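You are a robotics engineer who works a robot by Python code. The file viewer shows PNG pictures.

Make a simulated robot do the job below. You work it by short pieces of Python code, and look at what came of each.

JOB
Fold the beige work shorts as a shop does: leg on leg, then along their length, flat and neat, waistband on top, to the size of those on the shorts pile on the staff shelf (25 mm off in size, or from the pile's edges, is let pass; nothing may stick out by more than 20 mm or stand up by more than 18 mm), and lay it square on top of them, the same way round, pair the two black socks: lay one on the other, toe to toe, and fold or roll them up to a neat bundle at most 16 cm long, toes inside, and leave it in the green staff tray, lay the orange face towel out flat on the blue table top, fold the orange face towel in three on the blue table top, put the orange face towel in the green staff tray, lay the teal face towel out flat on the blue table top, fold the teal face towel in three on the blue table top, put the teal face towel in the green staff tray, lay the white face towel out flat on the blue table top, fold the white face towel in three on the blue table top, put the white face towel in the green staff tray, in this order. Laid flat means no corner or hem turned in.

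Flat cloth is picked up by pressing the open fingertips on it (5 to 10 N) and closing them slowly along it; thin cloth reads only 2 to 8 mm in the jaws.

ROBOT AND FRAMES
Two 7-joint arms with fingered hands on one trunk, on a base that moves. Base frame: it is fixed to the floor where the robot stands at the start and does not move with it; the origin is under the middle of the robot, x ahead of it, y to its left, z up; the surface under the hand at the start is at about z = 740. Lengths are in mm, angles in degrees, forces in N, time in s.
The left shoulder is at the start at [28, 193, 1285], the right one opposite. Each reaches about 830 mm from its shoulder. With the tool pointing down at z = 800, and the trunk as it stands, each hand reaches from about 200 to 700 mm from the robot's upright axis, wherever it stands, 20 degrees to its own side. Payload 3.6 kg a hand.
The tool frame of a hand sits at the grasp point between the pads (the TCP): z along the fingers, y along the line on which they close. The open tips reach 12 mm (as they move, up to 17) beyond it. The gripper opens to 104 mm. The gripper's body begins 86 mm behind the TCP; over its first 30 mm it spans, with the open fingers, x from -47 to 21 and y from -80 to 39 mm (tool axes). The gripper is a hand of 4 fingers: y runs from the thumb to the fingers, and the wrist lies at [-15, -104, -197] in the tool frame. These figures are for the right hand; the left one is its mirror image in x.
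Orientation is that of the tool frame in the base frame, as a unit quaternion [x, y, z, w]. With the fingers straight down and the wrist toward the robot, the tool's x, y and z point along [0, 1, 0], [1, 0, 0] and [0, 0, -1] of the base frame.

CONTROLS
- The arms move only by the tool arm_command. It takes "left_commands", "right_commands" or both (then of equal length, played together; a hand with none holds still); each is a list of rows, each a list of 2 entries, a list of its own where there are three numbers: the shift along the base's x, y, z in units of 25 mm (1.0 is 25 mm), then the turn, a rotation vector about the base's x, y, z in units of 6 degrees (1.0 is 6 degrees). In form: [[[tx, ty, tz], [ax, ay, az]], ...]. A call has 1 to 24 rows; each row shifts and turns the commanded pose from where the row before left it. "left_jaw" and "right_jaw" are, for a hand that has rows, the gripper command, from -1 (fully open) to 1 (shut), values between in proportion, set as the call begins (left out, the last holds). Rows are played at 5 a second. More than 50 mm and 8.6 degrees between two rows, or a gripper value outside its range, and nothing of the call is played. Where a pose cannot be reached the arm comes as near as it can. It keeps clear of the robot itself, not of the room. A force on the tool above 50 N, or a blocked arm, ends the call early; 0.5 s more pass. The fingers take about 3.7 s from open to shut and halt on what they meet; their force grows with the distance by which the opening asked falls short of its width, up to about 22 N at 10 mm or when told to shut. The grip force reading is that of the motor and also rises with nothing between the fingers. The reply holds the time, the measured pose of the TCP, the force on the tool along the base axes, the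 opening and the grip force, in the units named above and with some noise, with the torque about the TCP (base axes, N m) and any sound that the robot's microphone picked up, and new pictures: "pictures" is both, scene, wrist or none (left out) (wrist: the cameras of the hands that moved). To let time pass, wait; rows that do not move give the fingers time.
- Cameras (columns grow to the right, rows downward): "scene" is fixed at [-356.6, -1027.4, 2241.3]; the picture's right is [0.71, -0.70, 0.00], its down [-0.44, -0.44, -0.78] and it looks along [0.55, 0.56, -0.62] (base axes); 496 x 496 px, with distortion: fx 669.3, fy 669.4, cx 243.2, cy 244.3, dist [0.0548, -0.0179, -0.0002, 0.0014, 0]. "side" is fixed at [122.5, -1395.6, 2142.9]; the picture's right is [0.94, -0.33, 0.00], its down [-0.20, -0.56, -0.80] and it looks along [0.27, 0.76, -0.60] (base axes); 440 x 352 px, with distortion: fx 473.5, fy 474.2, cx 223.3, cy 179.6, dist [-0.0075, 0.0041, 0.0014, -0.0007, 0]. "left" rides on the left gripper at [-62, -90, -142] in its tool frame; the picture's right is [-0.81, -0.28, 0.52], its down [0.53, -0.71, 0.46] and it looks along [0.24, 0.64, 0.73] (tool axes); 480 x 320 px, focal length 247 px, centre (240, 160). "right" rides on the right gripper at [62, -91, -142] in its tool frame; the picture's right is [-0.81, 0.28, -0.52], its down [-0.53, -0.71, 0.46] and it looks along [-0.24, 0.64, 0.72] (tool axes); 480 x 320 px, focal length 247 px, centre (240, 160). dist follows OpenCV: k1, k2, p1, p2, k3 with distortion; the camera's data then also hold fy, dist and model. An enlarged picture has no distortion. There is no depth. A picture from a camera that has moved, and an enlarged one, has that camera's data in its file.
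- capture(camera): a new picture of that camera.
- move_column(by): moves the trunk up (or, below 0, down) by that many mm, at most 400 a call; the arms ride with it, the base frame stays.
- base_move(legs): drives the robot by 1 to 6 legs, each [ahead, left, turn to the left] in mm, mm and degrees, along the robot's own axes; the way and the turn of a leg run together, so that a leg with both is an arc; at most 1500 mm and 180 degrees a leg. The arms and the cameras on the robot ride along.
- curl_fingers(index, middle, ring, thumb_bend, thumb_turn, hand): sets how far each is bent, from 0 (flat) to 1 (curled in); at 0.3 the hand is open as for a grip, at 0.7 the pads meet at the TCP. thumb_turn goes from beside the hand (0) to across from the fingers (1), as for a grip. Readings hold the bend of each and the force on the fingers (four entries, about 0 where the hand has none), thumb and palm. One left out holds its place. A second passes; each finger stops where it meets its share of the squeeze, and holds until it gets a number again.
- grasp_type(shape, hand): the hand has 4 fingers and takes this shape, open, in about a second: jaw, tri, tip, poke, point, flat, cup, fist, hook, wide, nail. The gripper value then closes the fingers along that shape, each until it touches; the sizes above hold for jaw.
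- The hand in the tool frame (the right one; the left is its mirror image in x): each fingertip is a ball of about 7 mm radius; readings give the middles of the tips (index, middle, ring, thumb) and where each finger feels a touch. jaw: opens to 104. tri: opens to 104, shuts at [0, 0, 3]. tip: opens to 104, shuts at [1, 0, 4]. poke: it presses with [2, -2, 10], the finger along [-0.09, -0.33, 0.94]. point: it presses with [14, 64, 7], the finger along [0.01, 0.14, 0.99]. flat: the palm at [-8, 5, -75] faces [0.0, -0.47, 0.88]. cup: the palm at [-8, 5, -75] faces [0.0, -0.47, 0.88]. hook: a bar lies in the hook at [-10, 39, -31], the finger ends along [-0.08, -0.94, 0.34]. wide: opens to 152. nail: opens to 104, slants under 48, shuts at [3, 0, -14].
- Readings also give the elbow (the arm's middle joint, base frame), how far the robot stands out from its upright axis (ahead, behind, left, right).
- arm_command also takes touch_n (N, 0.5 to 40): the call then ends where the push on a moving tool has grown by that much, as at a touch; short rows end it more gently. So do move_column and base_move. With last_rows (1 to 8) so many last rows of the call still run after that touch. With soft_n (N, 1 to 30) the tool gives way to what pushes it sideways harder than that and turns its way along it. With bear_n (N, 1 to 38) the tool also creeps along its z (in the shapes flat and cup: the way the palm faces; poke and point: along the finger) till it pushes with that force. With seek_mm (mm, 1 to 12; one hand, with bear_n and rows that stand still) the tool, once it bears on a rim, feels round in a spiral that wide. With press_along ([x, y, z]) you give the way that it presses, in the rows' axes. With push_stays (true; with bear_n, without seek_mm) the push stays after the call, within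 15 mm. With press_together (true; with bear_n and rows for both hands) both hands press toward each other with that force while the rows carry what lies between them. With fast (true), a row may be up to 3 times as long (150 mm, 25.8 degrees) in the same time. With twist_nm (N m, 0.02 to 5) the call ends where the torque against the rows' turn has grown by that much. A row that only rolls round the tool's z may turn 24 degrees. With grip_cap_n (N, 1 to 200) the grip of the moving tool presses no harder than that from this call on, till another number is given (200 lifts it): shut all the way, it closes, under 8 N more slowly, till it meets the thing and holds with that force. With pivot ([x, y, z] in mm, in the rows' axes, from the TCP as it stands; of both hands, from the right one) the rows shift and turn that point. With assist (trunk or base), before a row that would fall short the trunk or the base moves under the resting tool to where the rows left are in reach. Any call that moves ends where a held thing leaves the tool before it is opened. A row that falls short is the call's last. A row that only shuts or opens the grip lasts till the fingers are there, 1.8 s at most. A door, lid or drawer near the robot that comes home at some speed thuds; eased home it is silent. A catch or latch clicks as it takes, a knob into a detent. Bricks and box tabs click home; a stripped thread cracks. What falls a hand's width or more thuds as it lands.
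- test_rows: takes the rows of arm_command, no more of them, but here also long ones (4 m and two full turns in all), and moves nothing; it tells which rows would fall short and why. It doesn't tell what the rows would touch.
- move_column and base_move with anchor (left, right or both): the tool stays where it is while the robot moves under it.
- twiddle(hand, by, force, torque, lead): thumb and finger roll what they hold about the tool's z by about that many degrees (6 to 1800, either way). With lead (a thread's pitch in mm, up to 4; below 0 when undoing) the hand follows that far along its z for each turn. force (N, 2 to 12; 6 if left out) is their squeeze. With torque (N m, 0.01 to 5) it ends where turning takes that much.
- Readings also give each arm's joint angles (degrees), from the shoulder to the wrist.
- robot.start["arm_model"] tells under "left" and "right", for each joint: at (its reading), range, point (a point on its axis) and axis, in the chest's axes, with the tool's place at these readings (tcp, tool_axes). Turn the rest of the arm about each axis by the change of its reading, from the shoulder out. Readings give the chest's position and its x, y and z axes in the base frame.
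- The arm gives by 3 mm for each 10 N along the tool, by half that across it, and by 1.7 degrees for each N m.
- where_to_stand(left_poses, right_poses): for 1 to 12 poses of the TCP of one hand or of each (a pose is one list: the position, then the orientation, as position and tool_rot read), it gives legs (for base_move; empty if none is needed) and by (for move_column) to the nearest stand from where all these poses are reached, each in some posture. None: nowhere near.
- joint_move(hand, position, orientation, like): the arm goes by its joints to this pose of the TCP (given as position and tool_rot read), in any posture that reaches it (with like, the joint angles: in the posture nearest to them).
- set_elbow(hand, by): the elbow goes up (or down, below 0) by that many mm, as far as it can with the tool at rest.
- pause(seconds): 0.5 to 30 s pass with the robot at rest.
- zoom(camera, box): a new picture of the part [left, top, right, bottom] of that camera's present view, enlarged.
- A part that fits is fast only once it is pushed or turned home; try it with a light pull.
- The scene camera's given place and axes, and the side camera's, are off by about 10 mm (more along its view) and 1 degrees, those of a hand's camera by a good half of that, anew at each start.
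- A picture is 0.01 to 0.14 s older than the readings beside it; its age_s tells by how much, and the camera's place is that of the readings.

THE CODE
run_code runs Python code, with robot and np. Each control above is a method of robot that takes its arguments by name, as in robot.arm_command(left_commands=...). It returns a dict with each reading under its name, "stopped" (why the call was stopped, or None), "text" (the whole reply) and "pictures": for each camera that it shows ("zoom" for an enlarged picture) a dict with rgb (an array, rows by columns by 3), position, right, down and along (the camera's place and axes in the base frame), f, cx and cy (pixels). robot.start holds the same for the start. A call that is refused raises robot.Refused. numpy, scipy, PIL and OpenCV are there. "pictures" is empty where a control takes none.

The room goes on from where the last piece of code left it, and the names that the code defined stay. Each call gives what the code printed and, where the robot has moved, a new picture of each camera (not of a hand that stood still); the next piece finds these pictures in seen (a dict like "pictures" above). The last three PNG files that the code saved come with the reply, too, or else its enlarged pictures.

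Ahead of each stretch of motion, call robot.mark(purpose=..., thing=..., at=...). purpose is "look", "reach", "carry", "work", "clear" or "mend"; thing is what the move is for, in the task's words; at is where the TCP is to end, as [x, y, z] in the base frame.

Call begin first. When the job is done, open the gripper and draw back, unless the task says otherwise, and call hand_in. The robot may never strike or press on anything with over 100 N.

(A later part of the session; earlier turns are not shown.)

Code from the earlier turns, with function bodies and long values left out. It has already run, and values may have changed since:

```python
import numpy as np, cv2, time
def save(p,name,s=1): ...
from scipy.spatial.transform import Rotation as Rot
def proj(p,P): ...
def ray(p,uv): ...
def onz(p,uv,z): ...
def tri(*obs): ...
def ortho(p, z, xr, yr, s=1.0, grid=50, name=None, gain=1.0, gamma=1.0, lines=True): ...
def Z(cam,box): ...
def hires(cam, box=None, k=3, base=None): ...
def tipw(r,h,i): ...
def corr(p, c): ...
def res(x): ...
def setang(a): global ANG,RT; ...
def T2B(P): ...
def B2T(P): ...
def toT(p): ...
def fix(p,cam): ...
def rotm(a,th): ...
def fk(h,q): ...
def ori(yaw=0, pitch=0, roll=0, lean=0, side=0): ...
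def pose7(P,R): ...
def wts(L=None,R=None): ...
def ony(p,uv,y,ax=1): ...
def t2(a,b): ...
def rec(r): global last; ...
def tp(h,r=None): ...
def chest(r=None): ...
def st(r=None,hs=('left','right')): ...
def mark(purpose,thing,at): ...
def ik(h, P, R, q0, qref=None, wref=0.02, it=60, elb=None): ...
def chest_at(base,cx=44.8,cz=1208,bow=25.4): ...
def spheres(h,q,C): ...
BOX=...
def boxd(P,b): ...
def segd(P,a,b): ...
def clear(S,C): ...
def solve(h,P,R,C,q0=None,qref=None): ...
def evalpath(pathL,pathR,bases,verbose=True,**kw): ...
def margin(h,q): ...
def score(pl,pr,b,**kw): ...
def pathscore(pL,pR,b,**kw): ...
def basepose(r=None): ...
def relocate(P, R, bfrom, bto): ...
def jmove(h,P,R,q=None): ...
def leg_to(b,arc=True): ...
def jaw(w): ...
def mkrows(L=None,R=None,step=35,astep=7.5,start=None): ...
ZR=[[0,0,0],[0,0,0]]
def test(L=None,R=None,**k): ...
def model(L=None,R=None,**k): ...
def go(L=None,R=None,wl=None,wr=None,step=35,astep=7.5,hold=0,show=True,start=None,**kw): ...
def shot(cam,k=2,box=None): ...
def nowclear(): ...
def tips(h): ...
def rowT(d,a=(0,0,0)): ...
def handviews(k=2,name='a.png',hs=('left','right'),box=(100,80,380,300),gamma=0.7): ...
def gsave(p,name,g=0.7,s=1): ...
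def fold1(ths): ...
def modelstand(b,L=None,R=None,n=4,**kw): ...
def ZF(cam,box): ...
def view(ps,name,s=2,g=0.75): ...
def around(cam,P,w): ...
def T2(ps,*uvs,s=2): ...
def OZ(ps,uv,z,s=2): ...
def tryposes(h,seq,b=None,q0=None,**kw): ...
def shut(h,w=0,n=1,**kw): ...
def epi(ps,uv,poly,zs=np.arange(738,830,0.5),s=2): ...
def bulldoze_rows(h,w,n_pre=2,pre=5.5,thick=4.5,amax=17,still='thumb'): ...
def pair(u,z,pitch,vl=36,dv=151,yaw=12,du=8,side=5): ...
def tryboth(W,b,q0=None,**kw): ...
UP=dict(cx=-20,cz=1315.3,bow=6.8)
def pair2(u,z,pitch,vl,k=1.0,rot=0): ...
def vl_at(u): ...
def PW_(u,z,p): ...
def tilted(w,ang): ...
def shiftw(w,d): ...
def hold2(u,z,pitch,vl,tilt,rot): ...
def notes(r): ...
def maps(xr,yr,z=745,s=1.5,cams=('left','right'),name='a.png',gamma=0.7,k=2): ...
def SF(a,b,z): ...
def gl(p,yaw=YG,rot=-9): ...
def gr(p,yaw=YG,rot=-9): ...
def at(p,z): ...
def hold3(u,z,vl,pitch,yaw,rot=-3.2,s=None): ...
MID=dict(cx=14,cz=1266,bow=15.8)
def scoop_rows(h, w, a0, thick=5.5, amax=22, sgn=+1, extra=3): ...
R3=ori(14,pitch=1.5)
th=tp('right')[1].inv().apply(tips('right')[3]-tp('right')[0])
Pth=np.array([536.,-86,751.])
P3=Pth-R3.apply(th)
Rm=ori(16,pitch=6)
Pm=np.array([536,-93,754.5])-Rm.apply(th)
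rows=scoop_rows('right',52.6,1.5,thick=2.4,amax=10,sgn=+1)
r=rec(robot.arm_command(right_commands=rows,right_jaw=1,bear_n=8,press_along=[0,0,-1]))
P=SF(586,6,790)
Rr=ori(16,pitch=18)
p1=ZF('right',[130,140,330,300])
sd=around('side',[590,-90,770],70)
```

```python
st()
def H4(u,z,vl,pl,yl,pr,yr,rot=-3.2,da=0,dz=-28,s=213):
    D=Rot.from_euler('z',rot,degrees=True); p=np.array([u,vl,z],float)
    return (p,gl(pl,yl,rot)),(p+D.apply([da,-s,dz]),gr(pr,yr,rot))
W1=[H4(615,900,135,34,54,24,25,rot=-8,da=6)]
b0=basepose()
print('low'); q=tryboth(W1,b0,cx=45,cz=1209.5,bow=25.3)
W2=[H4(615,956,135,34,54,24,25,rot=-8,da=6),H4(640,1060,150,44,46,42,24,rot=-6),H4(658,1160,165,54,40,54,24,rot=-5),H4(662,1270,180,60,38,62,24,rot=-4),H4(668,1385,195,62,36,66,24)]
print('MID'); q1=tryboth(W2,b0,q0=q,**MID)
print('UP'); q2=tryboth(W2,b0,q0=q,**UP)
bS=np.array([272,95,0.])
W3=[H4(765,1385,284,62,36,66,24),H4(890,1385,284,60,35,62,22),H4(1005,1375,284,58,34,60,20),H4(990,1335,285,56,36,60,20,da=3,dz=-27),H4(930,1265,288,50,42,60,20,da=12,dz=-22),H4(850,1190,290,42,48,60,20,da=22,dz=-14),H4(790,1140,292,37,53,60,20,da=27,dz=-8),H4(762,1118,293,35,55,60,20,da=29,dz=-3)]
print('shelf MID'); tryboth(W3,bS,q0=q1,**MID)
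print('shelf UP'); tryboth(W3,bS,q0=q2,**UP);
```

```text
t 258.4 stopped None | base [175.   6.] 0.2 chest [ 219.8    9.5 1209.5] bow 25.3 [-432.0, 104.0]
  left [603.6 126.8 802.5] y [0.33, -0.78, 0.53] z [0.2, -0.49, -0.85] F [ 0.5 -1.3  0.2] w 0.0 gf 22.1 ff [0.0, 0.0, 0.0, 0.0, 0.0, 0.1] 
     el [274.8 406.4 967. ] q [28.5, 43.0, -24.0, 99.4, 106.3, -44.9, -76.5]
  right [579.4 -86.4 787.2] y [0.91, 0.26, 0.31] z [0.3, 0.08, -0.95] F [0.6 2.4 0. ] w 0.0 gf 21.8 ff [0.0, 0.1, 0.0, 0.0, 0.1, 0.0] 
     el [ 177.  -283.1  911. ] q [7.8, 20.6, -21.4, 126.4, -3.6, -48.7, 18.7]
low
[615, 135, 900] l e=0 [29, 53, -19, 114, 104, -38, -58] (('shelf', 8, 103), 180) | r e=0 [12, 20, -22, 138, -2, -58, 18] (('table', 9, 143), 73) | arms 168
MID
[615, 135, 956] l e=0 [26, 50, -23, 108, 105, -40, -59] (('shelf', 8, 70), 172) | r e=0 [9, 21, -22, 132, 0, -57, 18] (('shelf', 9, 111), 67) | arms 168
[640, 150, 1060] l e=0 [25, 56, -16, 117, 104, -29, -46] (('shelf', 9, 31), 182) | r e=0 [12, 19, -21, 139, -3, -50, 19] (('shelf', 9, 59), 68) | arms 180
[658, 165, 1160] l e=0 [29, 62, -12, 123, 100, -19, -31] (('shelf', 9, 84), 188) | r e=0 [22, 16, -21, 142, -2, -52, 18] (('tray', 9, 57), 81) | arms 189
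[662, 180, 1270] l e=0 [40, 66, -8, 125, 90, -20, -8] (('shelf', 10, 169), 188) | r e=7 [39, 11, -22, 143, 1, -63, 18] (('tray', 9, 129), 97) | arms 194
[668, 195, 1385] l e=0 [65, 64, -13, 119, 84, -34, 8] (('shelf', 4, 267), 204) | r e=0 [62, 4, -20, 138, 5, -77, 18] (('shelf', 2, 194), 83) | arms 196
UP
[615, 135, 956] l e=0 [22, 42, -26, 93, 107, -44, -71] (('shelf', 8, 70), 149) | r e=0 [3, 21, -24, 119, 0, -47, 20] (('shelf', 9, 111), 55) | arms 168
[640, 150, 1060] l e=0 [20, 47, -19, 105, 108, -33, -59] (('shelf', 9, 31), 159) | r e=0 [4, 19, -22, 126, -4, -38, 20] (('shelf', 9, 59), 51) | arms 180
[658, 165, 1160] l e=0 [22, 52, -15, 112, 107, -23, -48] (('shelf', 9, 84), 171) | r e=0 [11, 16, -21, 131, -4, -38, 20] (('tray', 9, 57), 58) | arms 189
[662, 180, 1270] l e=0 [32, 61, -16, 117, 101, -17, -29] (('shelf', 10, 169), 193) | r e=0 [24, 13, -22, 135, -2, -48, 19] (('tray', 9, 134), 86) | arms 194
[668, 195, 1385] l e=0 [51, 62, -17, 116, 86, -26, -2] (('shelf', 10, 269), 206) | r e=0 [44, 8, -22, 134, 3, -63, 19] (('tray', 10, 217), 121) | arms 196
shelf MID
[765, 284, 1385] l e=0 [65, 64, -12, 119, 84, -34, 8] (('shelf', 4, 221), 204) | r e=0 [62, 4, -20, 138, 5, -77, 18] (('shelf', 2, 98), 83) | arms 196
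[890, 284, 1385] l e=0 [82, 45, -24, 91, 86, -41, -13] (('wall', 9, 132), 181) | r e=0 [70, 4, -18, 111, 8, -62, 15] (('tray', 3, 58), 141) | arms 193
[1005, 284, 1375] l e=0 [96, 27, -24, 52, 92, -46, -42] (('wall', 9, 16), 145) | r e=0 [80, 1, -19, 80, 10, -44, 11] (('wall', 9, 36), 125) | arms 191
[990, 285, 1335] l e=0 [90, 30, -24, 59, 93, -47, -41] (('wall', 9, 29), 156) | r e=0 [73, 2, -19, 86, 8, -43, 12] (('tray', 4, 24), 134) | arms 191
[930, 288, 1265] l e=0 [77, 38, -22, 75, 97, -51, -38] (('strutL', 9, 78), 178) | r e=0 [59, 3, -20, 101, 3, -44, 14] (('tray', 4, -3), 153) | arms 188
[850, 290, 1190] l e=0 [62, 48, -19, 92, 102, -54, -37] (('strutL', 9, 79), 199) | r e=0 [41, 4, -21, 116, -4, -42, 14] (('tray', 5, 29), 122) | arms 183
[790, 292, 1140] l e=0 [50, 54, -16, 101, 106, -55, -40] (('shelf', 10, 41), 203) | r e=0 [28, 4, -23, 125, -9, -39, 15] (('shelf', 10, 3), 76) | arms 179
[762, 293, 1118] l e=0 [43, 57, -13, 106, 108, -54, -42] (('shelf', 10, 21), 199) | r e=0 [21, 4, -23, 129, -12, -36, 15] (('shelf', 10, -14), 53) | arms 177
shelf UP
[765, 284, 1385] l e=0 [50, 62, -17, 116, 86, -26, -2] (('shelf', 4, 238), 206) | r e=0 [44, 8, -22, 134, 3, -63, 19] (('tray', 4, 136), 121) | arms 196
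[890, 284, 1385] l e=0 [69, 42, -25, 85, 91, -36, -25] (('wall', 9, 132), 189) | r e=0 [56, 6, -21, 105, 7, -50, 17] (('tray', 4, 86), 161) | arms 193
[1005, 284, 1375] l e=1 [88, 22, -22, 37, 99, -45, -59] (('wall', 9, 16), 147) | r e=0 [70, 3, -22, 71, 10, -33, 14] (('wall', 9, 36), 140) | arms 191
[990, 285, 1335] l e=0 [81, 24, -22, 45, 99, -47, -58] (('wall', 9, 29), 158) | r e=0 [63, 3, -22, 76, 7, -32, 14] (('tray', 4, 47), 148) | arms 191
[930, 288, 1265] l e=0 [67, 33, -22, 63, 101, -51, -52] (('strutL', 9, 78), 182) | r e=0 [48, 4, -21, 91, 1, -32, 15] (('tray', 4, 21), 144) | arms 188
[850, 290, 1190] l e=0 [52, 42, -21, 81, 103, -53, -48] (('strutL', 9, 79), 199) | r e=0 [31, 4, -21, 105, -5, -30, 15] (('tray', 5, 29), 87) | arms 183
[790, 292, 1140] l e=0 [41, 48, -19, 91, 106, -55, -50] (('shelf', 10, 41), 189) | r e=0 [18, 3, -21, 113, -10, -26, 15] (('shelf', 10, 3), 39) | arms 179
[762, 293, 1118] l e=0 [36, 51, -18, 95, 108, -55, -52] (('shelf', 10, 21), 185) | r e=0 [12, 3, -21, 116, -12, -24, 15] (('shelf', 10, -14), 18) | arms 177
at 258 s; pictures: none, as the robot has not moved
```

```python
print(BOX)
def W3f(pr,yr):
    return [H4(890,1385,284,60,35,pr[0],yr),H4(1005,1375,284,58,34,pr[0],yr),H4(990,1335,285,56,36,pr[1],yr,da=3,dz=-27),H4(930,1265,288,50,42,pr[2],yr,da=12,dz=-22),H4(850,1190,290,42,48,pr[3],yr,da=22,dz=-14),H4(790,1140,292,37,53,pr[3],yr,da=27,dz=-8),H4(762,1118,293,35,55,pr[3],yr,da=29,dz=-3)]
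for nm,K,qq in (('MID',MID,q1),('UP',UP,q2)):
    for pr,yr in (((52,48,44,45),22),((52,48,44,45),32)):
        print(nm,pr,yr); W=W3f(pr,yr); tryposes('right',[w[1] for w in W],b=bS,q0=qq['right'],**K)
```

```text
{'shelf': ([706, -592, 1066], [1045, 370, 1098]), 'tray': ([708, -532, 1084], [1012, -30, 1134]), 'wall': ([1045, -2000, 0], [1200, 2000, 2500]), 'table': ([368, -600, 715], [1030, 378, 741]), 'box': ([765, -1000, 700], [1040, -615, 880]), 'btab': ([735, -1100, 760], [1040, -603, 795]), 'black': ([398, 381, 782], [1040, 1500, 812]), 'wtray': ([700, 395, 810], [1040, 700, 860])}
MID (52, 48, 44, 45) 22
   right [878.0, 71.0, 1357.0] e 0 [78, 6, -20, 107, 14, -74, 17] (('tray', 2, 57), 134) el [ 593.1 -117.6 1138.4]
   right [993.0, 71.0, 1347.0] e 0 [86, 2, -19, 76, 17, -53, 9] (('tray', 2, 52), 119) el [ 607.6 -100.9 1178.5]
   right [981.0, 72.0, 1308.0] e 0 [81, 3, -20, 81, 17, -57, 10] (('tray', 3, 41), 126) el [ 600.4 -104.6 1155.7]
   right [930.0, 75.0, 1243.0] e 0 [69, 5, -22, 97, 13, -64, 13] (('tray', 4, 22), 144) el [ 572.3 -115.8 1097.6]
   right [860.0, 76.0, 1176.0] e 0 [52, 7, -23, 116, 7, -64, 16] (('tray', 4, 35), 160) el [ 510.8 -125.8 1025.7]
   right [805.0, 78.0, 1132.0] e 0 [39, 7, -24, 126, 1, -63, 15] (('tray', 7, 39), 122) el [ 452.1 -125.5  985.2]
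   right [779.0, 79.0, 1115.0] e 0 [33, 7, -25, 131, -2, -62, 15] (('shelf', 7, 31), 100) el [ 421.8 -123.9  970.9]

MID (52, 48, 44, 45) 32
   right [878.0, 71.0, 1357.0] e 0 [80, 15, -23, 105, 31, -66, 16] (('tray', 2, 60), 146) el [ 591.1 -166.  1152. ]
   right [993.0, 71.0, 1347.0] e 0 [88, 8, -22, 72, 38, -48, -2] (('tray', 2, 56), 125) el [ 609.2 -128.9 1191.4]
   right [981.0, 72.0, 1308.0] e 0 [84, 9, -23, 77, 36, -52, 0] (('tray', 3, 46), 132) el [ 602.5 -135.  1168.9]
   right [930.0, 75.0, 1243.0] e 0 [72, 14, -25, 94, 32, -57, 8] (('tray', 4, 25), 153) el [ 575.7 -158.4 1114.4]
   right [860.0, 76.0, 1176.0] e 0 [56, 18, -26, 113, 24, -56, 15] (('tray', 4, 24), 176) el [ 519.2 -183.  1048.1]
   right [805.0, 78.0, 1132.0] e 0 [44, 20, -26, 124, 18, -56, 17] (('tray', 6, 26), 155) el [ 467.4 -191.7 1009.5]
   right [779.0, 79.0, 1115.0] e 0 [38, 20, -26, 129, 15, -56, 18] (('tray', 7, 19), 136) el [ 441.  -193.   994.7]

UP (52, 48, 44, 45) 22
   right [878.0, 71.0, 1357.0] e 0 [63, 7, -22, 103, 12, -63, 16] (('tray', 3, 101), 154) el [ 544.9 -122.5 1161.3]
   right [993.0, 71.0, 1347.0] e 0 [74, 2, -21, 68, 18, -42, 6] (('tray', 3, 96), 134) el [ 570.3  -99.2 1217.7]
   right [981.0, 72.0, 1308.0] e 0 [70, 3, -21, 72, 17, -46, 7] (('tray', 3, 83), 140) el [ 562.3 -102.6 1195.5]
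   right [930.0, 75.0, 1243.0] e 0 [58, 5, -23, 88, 13, -53, 12] (('tray', 4, 45), 158) el [ 530.4 -115.4 1136.8]
   right [860.0, 76.0, 1176.0] e 0 [40, 8, -24, 106, 6, -52, 15] (('tray', 4, 58), 126) el [ 464.9 -127.3 1067.9]
   right [805.0, 78.0, 1132.0] e 0 [27, 8, -24, 116, 1, -50, 15] (('tray', 7, 39), 83) el [ 405.6 -128.7 1031.3]
   right [779.0, 79.0, 1115.0] e 0 [21, 8, -24, 120, -2, -49, 14] (('shelf', 7, 31), 62) el [ 376. -128. 1019.]

UP (52, 48, 44, 45) 32
   right [878.0, 71.0, 1357.0] e 0 [66, 16, -25, 100, 31, -55, 13] (('tray', 3, 105), 163) el [ 545.6 -170.1 1178.8]
   right [993.0, 71.0, 1347.0] e 0 [77, 7, -23, 63, 42, -39, -9] (('wall', 7, 99), 137) el [ 573.7 -123.2 1232.9]
   right [981.0, 72.0, 1308.0] e 0 [73, 8, -24, 67, 40, -42, -6] (('tray', 3, 87), 144) el [ 566.4 -129.3 1210.9]
   right [930.0, 75.0, 1243.0] e 0 [61, 13, -28, 85, 33, -46, 4] (('tray', 4, 47), 164) el [ 536.7 -156.2 1156. ]
   right [860.0, 76.0, 1176.0] e 0 [45, 18, -29, 103, 24, -45, 12] (('tray', 4, 46), 157) el [ 477.5 -182.8 1092.4]
   right [805.0, 78.0, 1132.0] e 0 [33, 20, -28, 114, 17, -44, 15] (('tray', 6, 26), 126) el [ 424.7 -191.5 1056. ]
   right [779.0, 79.0, 1115.0] e 0 [27, 20, -28, 118, 14, -43, 16] (('tray', 7, 19), 110) el [ 398.4 -193.7 1042.9]
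at 258 s; pictures: none, as the robot has not moved
```

```python
mark('carry','beige work shorts',[630,145,1060])
r=rec(robot.move_column(by=104)); print(notes(r)); st()
W=[H4(618,985,136,37,52,28,25,rot=-8,da=6,dz=-24),H4(632,1065,146,43,47,38,25,rot=-6.5,da=2)]
model([w[0] for w in W],[w[1] for w in W])
if not r['stopped']:
    go([w[0] for w in W],[w[1] for w in W],step=20,hold=2)
view([around('side',[630,40,930],150),around('scene',[630,40,930],170)],'a.png',2)
view([shot('left',2),shot('right',2)],'b.png',1)
```

```text
[]
t 260.2 stopped None | base [175.   6.] 0.2 chest [ 157.8    8.9 1315.3] bow 6.8 [-536.0, 0.0]
  left [603.3 126.6 904.5] y [0.33, -0.78, 0.53] z [0.2, -0.49, -0.85] F [ 0.9 -0.9  0.3] w 0.0 gf 21.9 ff [0.0, 0.0, 0.1, 0.1, 0.1, 0.1] 
     el [ 257.4  345.9 1047. ] q [18.1, 28.7, -15.0, 84.3, 96.6, -59.5, -78.1]
  right [578.8 -86.6 888.7] y [0.92, 0.26, 0.31] z [0.29, 0.09, -0.95] F [ 0.6  1.8 -0.4] w 0.0 gf 21.7 ff [0.1, 0.0, 0.0, 0.0, 0.1, 0.0] 
     el [ 168.  -264.7 1011. ] q [-0.6, 16.9, -20.0, 115.7, 2.6, -48.4, 13.1]
model left env (38, 'shelf', 9, 4) body 115 err 0 jm 37 q [16.0, 35.0, -5.0, 107.0, 93.0, -49.0, -52.0]
model right env (64, 'shelf', 9, 4) body 40 err 0 jm 14 q [3.0, 17.0, -18.0, 130.0, 3.0, -46.0, 13.0]
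t 263.1 stopped None | base [175.   6.] 0.2 chest [ 157.8    9.  1315.3] bow 6.8 [-536.0, 0.0]
  left [ 631.7  146.3 1066.5] y [0.44, -0.59, 0.68] z [0.4, -0.54, -0.74] F [ 0.8 -0.1 -0.4] w 0.0 gf 21.9 ff [0.0, 0.0, 0.1, 0.0, 0.0, 0.1] 
     el [ 244.2  378.  1063. ] q [15.9, 34.7, -5.3, 107.7, 92.3, -48.8, -50.8]
  right [ 610.6  -66.6 1039.2] y [0.74, 0.25, 0.62] z [0.59, 0.19, -0.78] F [ 1.1  1.9 -0.1] w 0.0 gf 22.2 ff [0.0, 0.0, 0.0, 0.0, 0.0, 0.0] 
     el [ 186.  -263.9 1010. ] q [2.8, 16.7, -18.2, 130.2, 2.0, -45.8, 12.9]
offsets [0, 880, 1872]
offsets [0, 960, 1920]
at 266 s; pictures: scene, right, left, side, a.png, b.png
```

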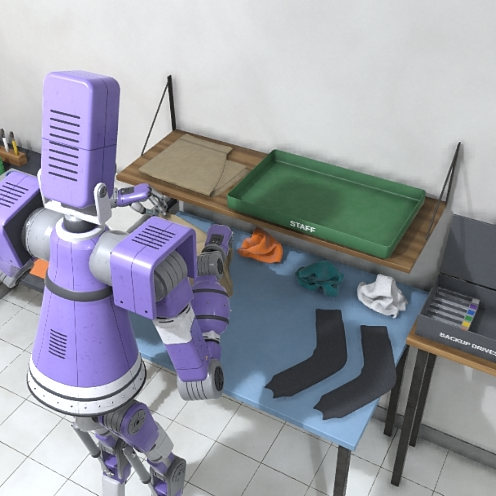

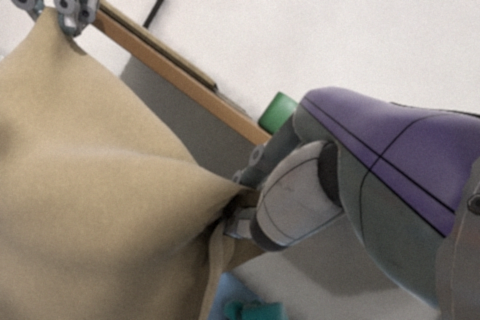

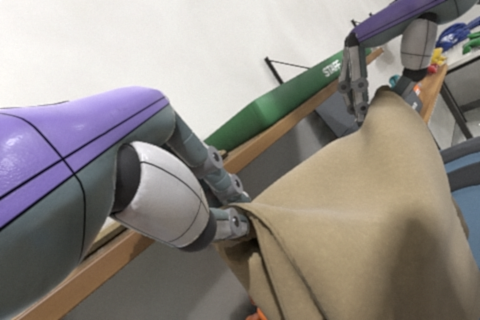

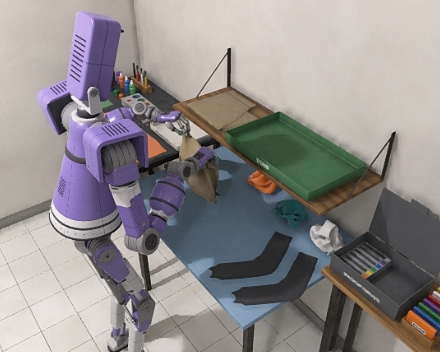

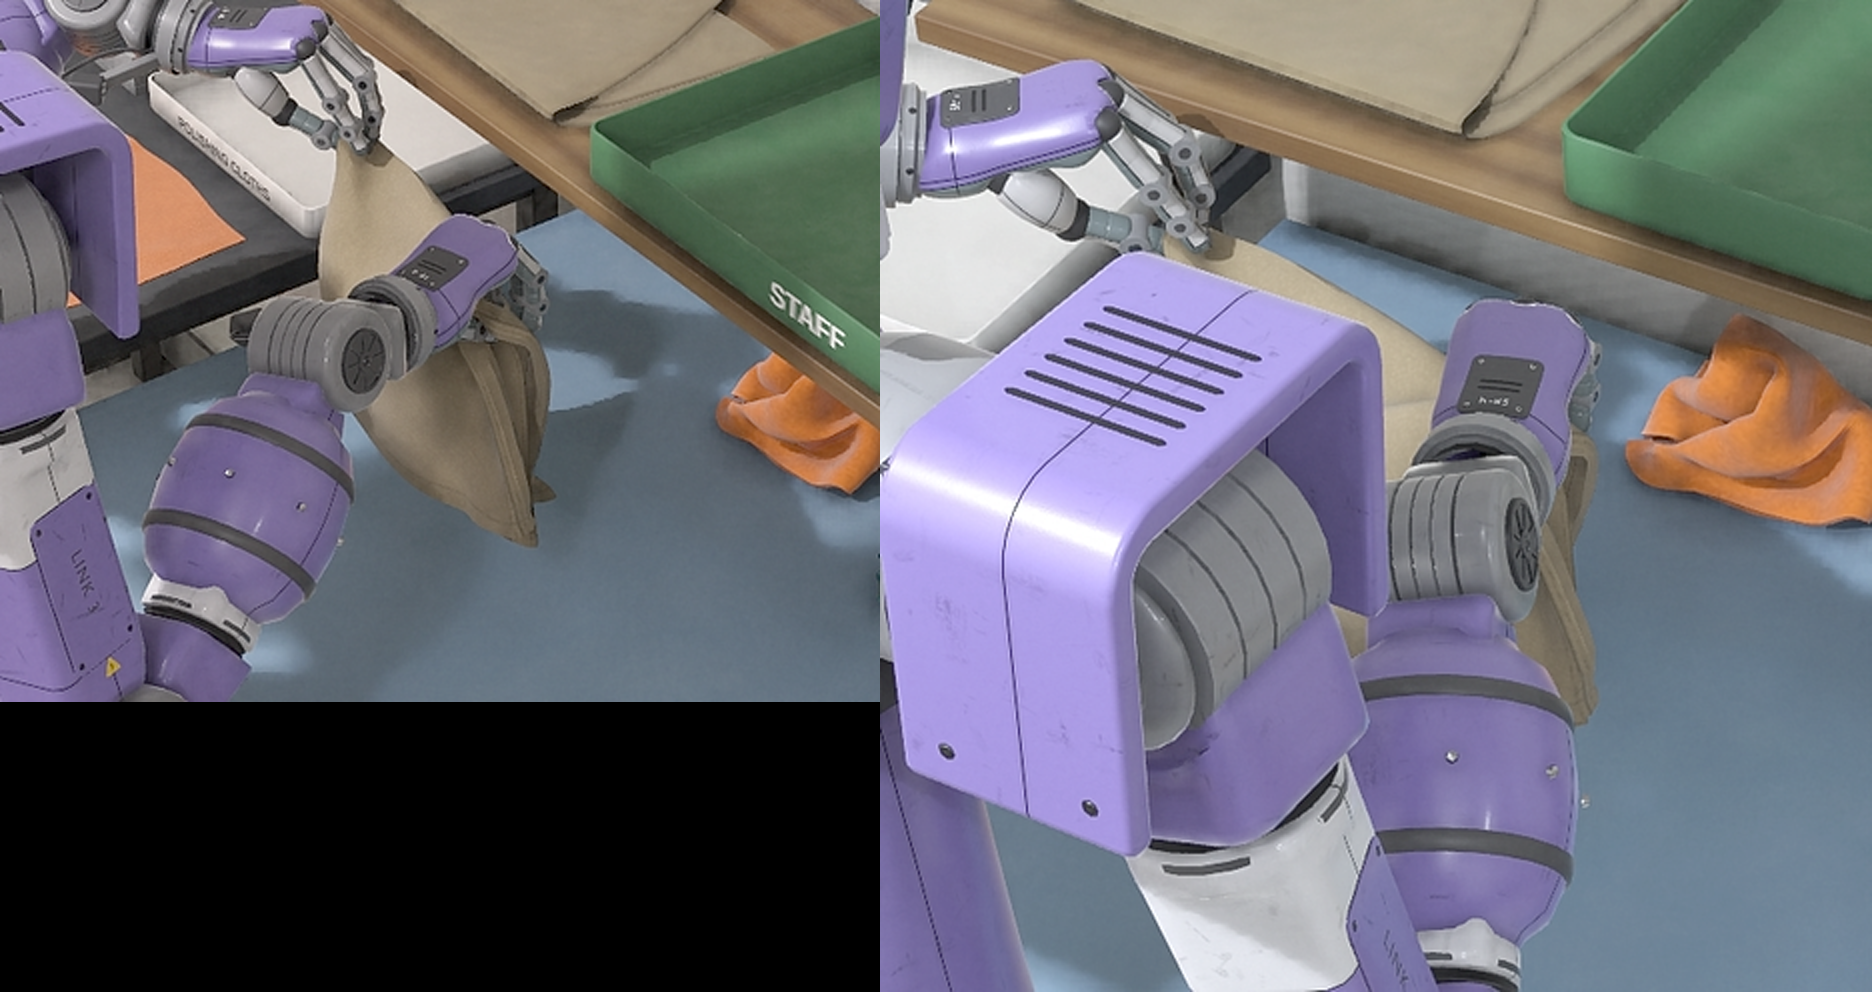

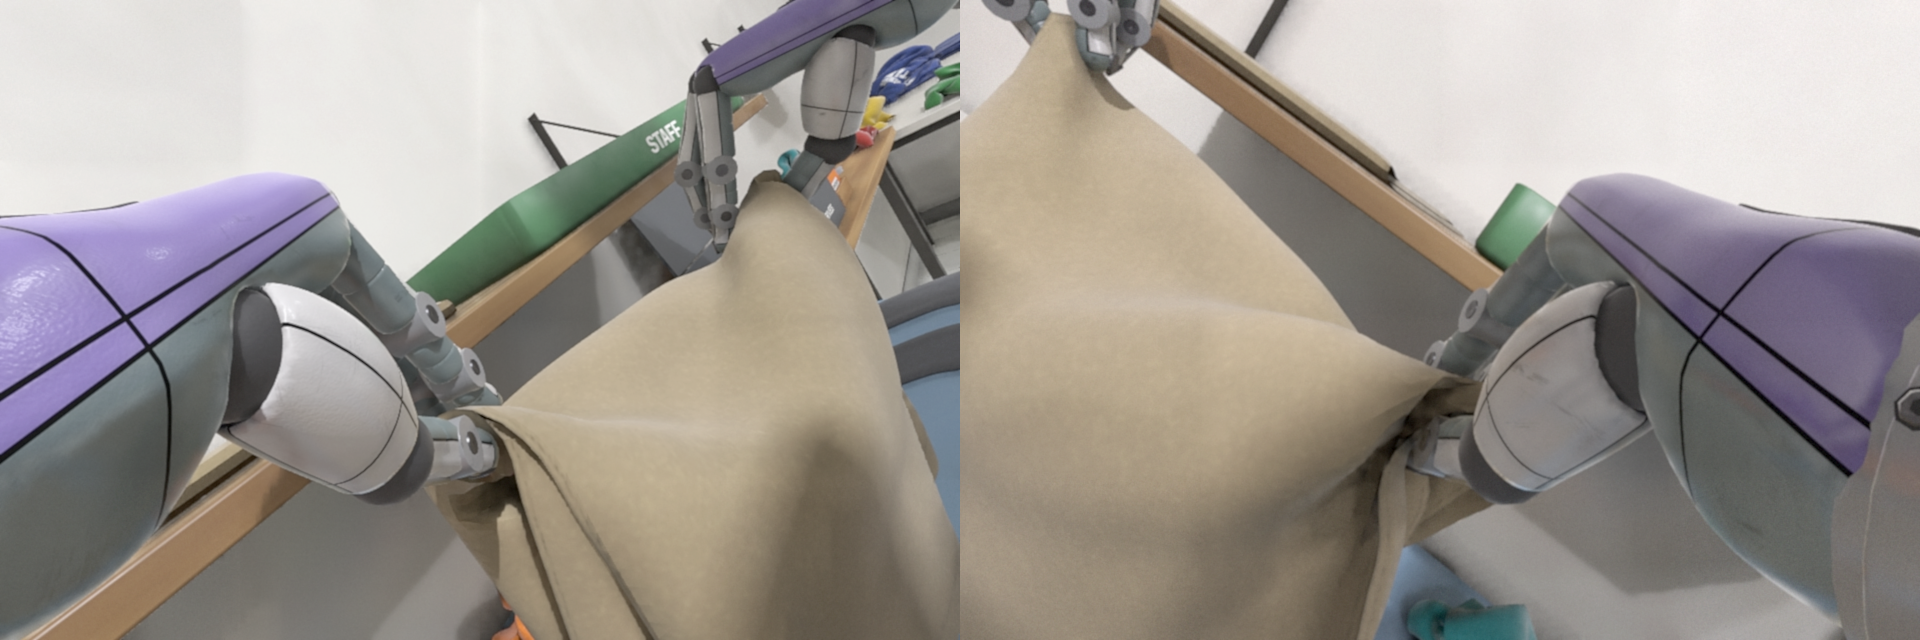

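```python
W=[H4(644,1160,165,52,42,48,24,rot=-5,s=218),H4(648,1270,180,58,39,55,24,rot=-4,s=222),H4(660,1385,198,60,36,56,24,s=224)]
mark('carry','beige work shorts',W[-1][0][0])
model([w[0] for w in W],[w[1] for w in W]); test([w[0] for w in W],[w[1] for w in W])
go([w[0] for w in W],[w[1] for w in W],step=28,hold=3)
view([around('side',[660,90,1260],130),around('scene',[660,90,1260],160)],'a.png',2)
view([shot('left',2),shot('right',2)],'b.png',1)
```

```text
model left env (48, 'shelf', 9, 0) body 129 err 0 jm 24 q [47.0, 44.0, 1.0, 117.0, 78.0, -49.0, -4.0]
model right env (61, 'tray', 9, 1) body 45 err 0 jm 4 q [50.0, 5.0, -17.0, 135.0, 10.0, -81.0, 15.0]
test 10 every row is in reach
left fingertips at the last pose, as now bent (base frame): [[577.0, 373.0, 1386.0], [584.0, 391.0, 1386.0], [585.0, 408.0, 1385.0], [572.0, 384.0, 1375.0]]
right fingertips at the last pose, as now bent (base frame): [[628.0, 175.0, 1358.0], [640.0, 158.0, 1357.0], [645.0, 144.0, 1357.0], [622.0, 161.0, 1343.0]]
t 269.3 stopped None | base [175.   6.] 0.2 chest [ 158.3    9.1 1315.1] bow 6.9 [-536.0, 0.0]
  left [ 660.4  197.6 1385.6] y [0.39, -0.31, 0.87] z [0.67, -0.55, -0.5] F [ 1.2 -1.7 -0.1] w 0.0 gf 22.4 ff [0.1, 0.0, 0.0, 0.1, 0.0, 0.0] 
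     el [ 340.2  422.  1162. ] q [46.9, 44.6, 0.5, 117.4, 77.6, -48.8, -3.7]
  right [ 647.2  -24.2 1357.8] y [0.52, 0.2, 0.83] z [0.77, 0.3, -0.56] F [1.5 3.5 0.2] w 0.0 gf 21.7 ff [0.0, 0.0, 0.0, 0.0, 0.1, 0.1] 
     el [ 420.8 -241.6 1121. ] q [53.3, 13.0, -22.0, 135.4, 11.6, -79.4, 23.7]
offsets [0, 880, 1872]
offsets [0, 960, 1920]
at 272 s; pictures: scene, right, left, side, a.png, b.png
```

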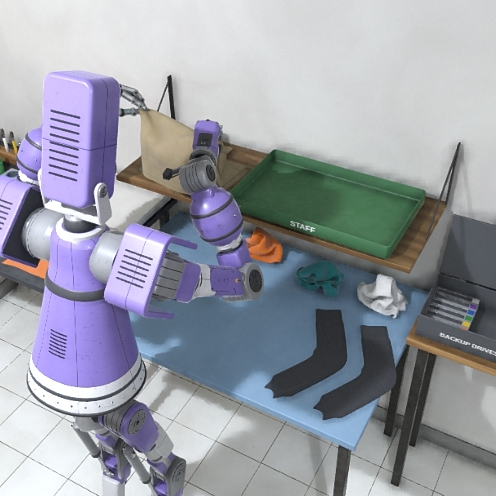

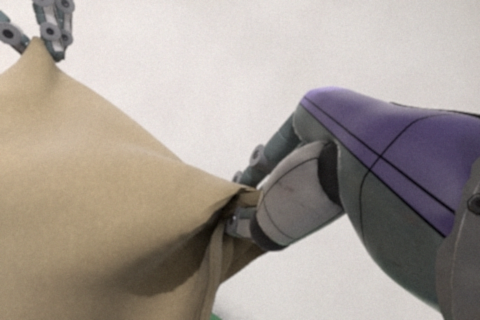

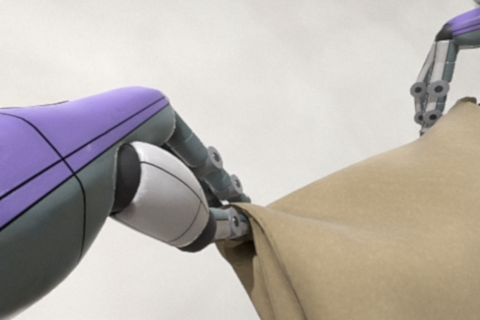

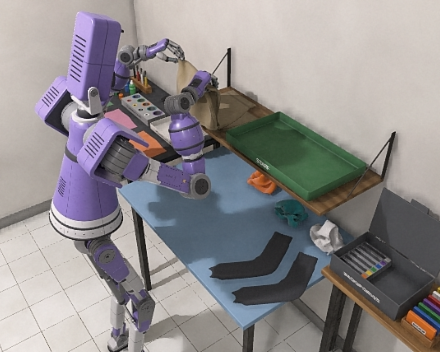

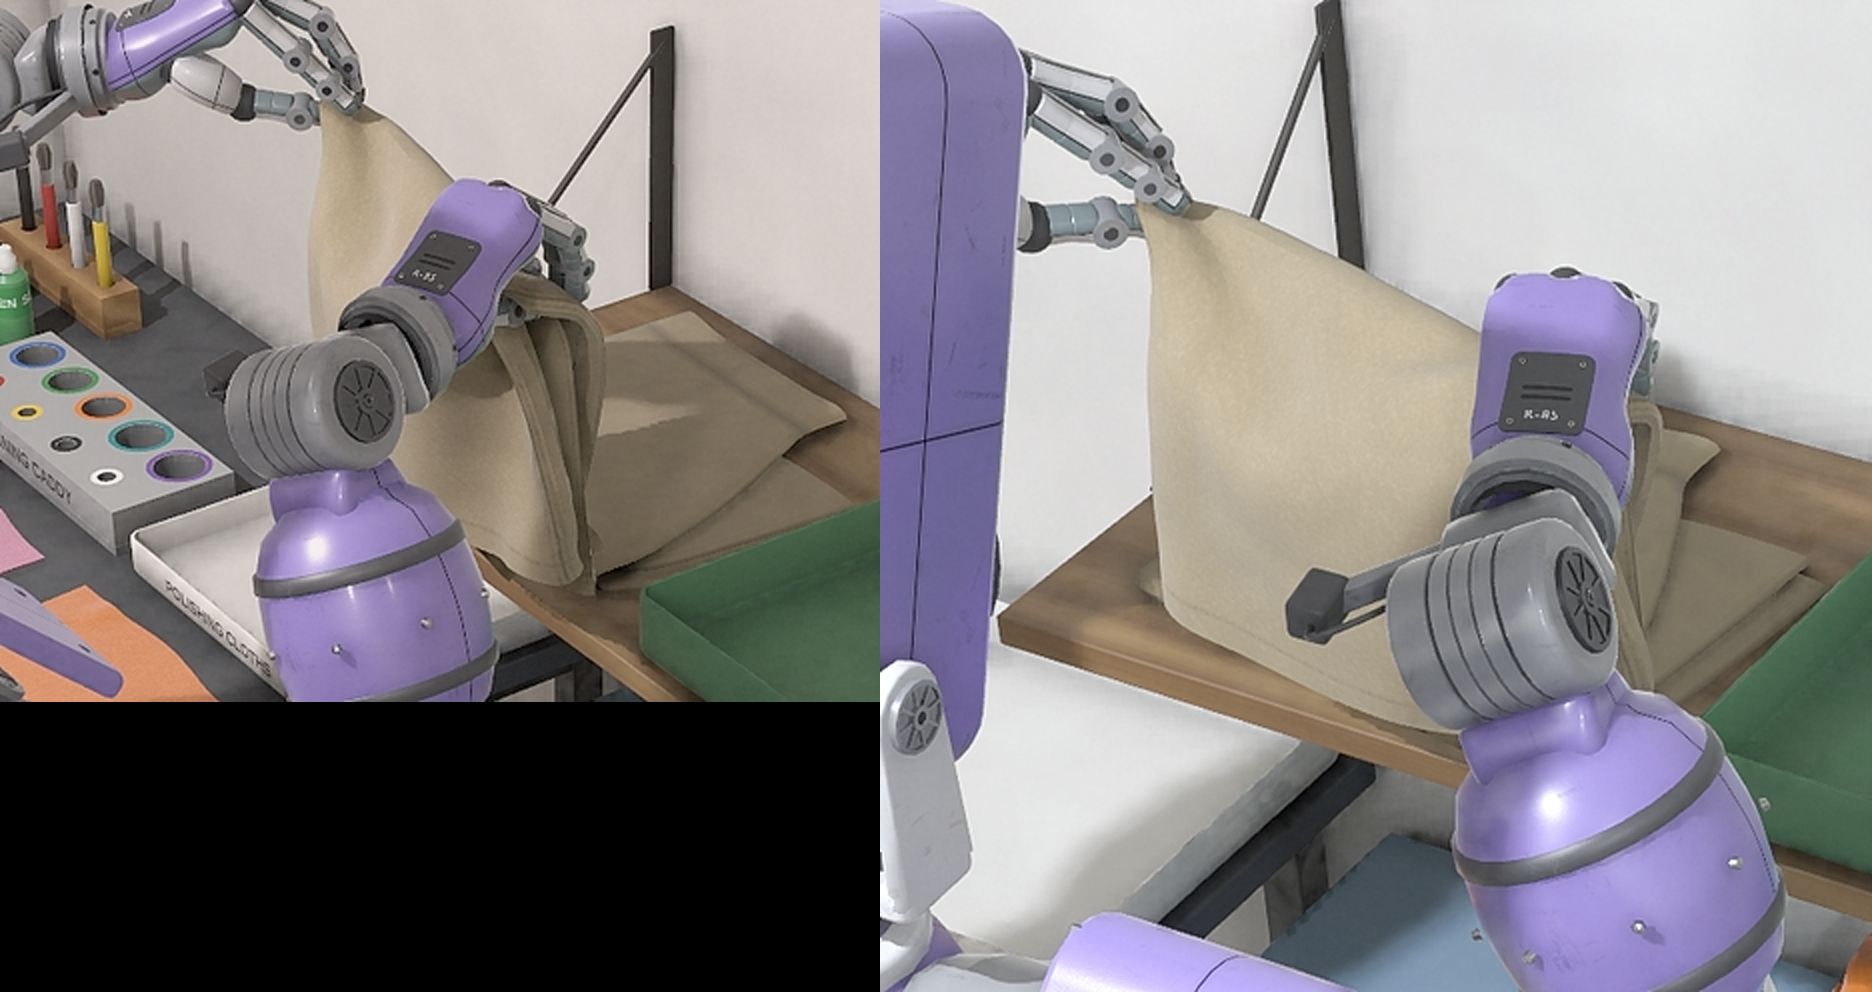

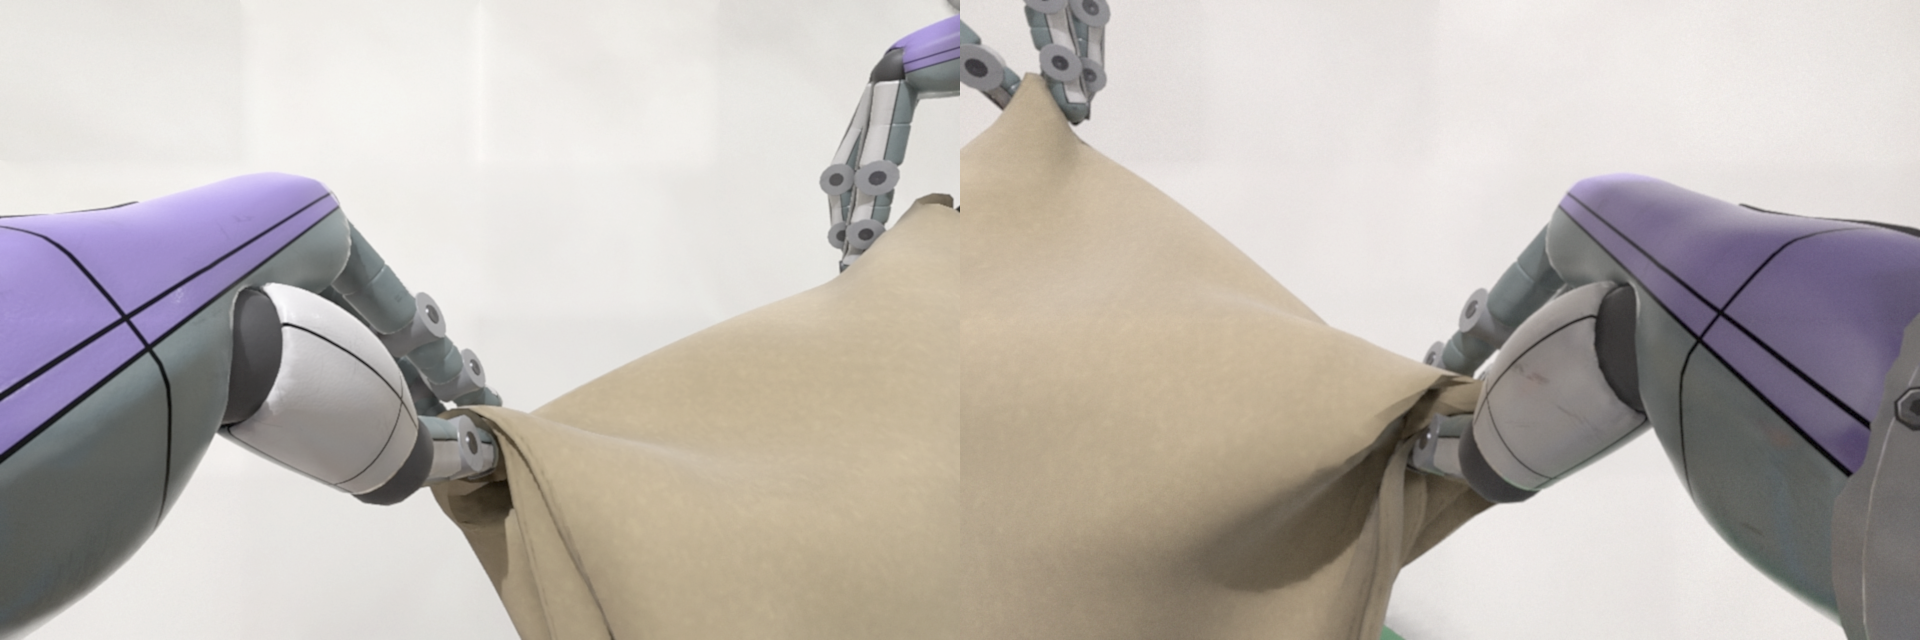

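```python
bS=np.array([279,88,0.])
print(leg_to(bS))
mark('carry','beige work shorts',[1000,286,1385])
r=rec(robot.base_move(legs=[leg_to(bS)])); print(notes(r)); st(); nowclear()
W=[H4(880,1388,284,59,35,53,23,s=222),H4(985,1388,286,58,34,50,22,s=222)]
model([w[0] for w in W],[w[1] for w in W]); test([w[0] for w in W],[w[1] for w in W])
v=[around('side',[770,170,1230],110),around('scene',[770,170,1230],140)]
view(v,'a.png',2)
```

```text
[104.14299907162975, 81.82141621110272, -0.1999999999999993]
[]
t 274.3 stopped None | base [280.8  90.4] 0.1 chest [ 262.1   91.6 1315.1] bow 7.0 [-536.0, 0.0]
  left [ 765.6  277.1 1384.4] y [0.39, -0.32, 0.87] z [0.67, -0.55, -0.5] F [ 1.6 -1.5 -0.3] w 0.0 gf 22.1 ff [0.0, 0.0, 0.0, 0.1, 0.1, 0.1] 
     el [ 445.4  502.7 1161. ] q [46.8, 44.6, 0.5, 117.4, 77.7, -48.8, -3.8]
  right [ 751.3   55.4 1356.7] y [0.52, 0.2, 0.83] z [0.77, 0.29, -0.56] F [ 1.8  4.1 -0.2] w 0.0 gf 21.8 ff [0.1, 0.0, 0.0, 0.1, 0.0, 0.0] 
     el [ 521.6 -161.5 1120. ] q [53.2, 13.1, -22.0, 135.4, 11.6, -79.2, 23.7]
  clear left (('shelf', 4, 200), 196)
  clear right (('shelf', 2, 127), 128)
model left env (36, 'wall', 9, 6) body 158 err 0 jm 33 q [81.0, 23.0, -14.0, 53.0, 86.0, -49.0, -46.0]
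model right env (49, 'wall', 9, 6) body 140 err 0 jm 16 q [74.0, 6.0, -24.0, 78.0, 19.0, -51.0, 12.0]
test 7 every row is in reach
left fingertips at the last pose, as now bent (base frame): [[861.0, 551.0, 1389.0], [868.0, 569.0, 1389.0], [867.0, 586.0, 1389.0], [855.0, 562.0, 1379.0]]
right fingertips at the last pose, as now bent (base frame): [[912.0, 354.0, 1361.0], [924.0, 337.0, 1359.0], [928.0, 323.0, 1360.0], [904.0, 341.0, 1348.0]]
offsets [0, 880, 1872]
at 278 s; pictures: scene, right, left, side, a.png
```

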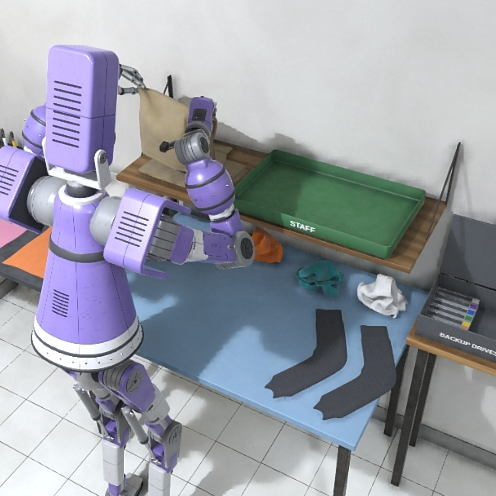

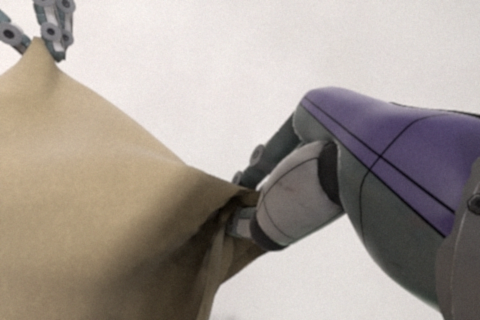

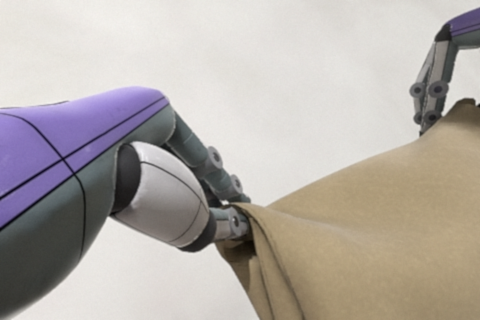

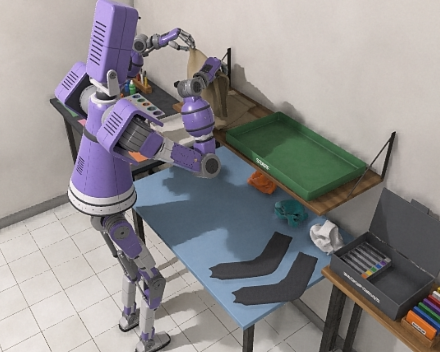

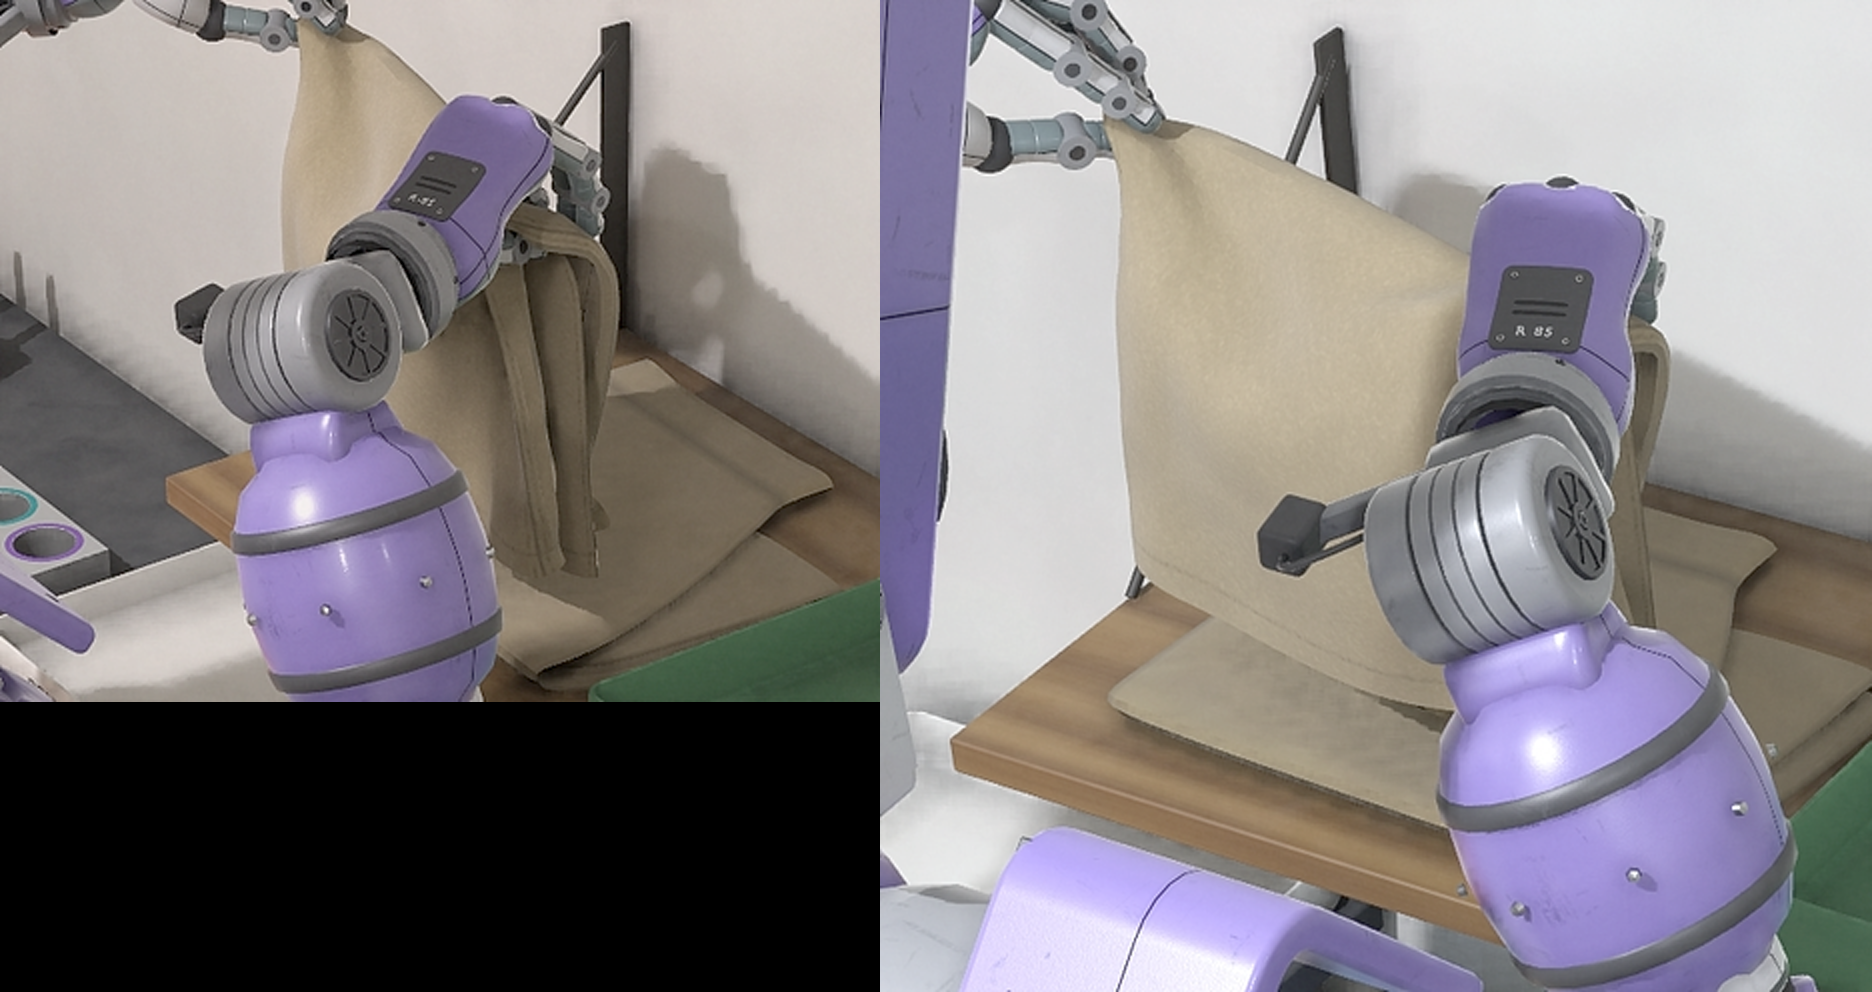

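```python
go([w[0] for w in W],[w[1] for w in W],step=24,hold=3)
v=[around('side',[990,170,1190],80),around('scene',[990,190,1190],105)]
view(v,'a.png',2)
v2=[around('side',[990,170,1190],80),around('scene',[990,190,1190],105)]
view(v2,'b.png',2)
```

```text
t 281.6 stopped None | base [281.   90.6] 0.1 chest [ 261.2   90.9 1315.3] bow 6.8 [-536.0, 0.0]
  left [ 984.2  284.3 1388.1] y [0.42, -0.32, 0.85] z [0.68, -0.51, -0.53] F [ 1.3 -1.  -0.1] w 0.0 gf 22.4 ff [0.1, 0.0, 0.0, 0.0, 0.0, 0.0] 
     el [ 566.  401. 1260.] q [80.8, 23.3, -14.1, 53.1, 86.4, -48.5, -46.5]
  right [ 971.9   64.1 1360. ] y [0.61, 0.21, 0.77] z [0.73, 0.24, -0.64] F [1.6 3.4 0.1] w 0.0 gf 22.0 ff [0.0, 0.1, 0.1, 0.0, 0.0, 0.1] 
     el [ 579.8 -152.2 1233. ] q [77.3, 12.3, -34.1, 77.6, 21.2, -48.0, 22.0]
offsets [0, 880, 1872]
offsets [0, 880, 1872]
at 286 s; pictures: scene, right, left, side, a.png, b.png
```

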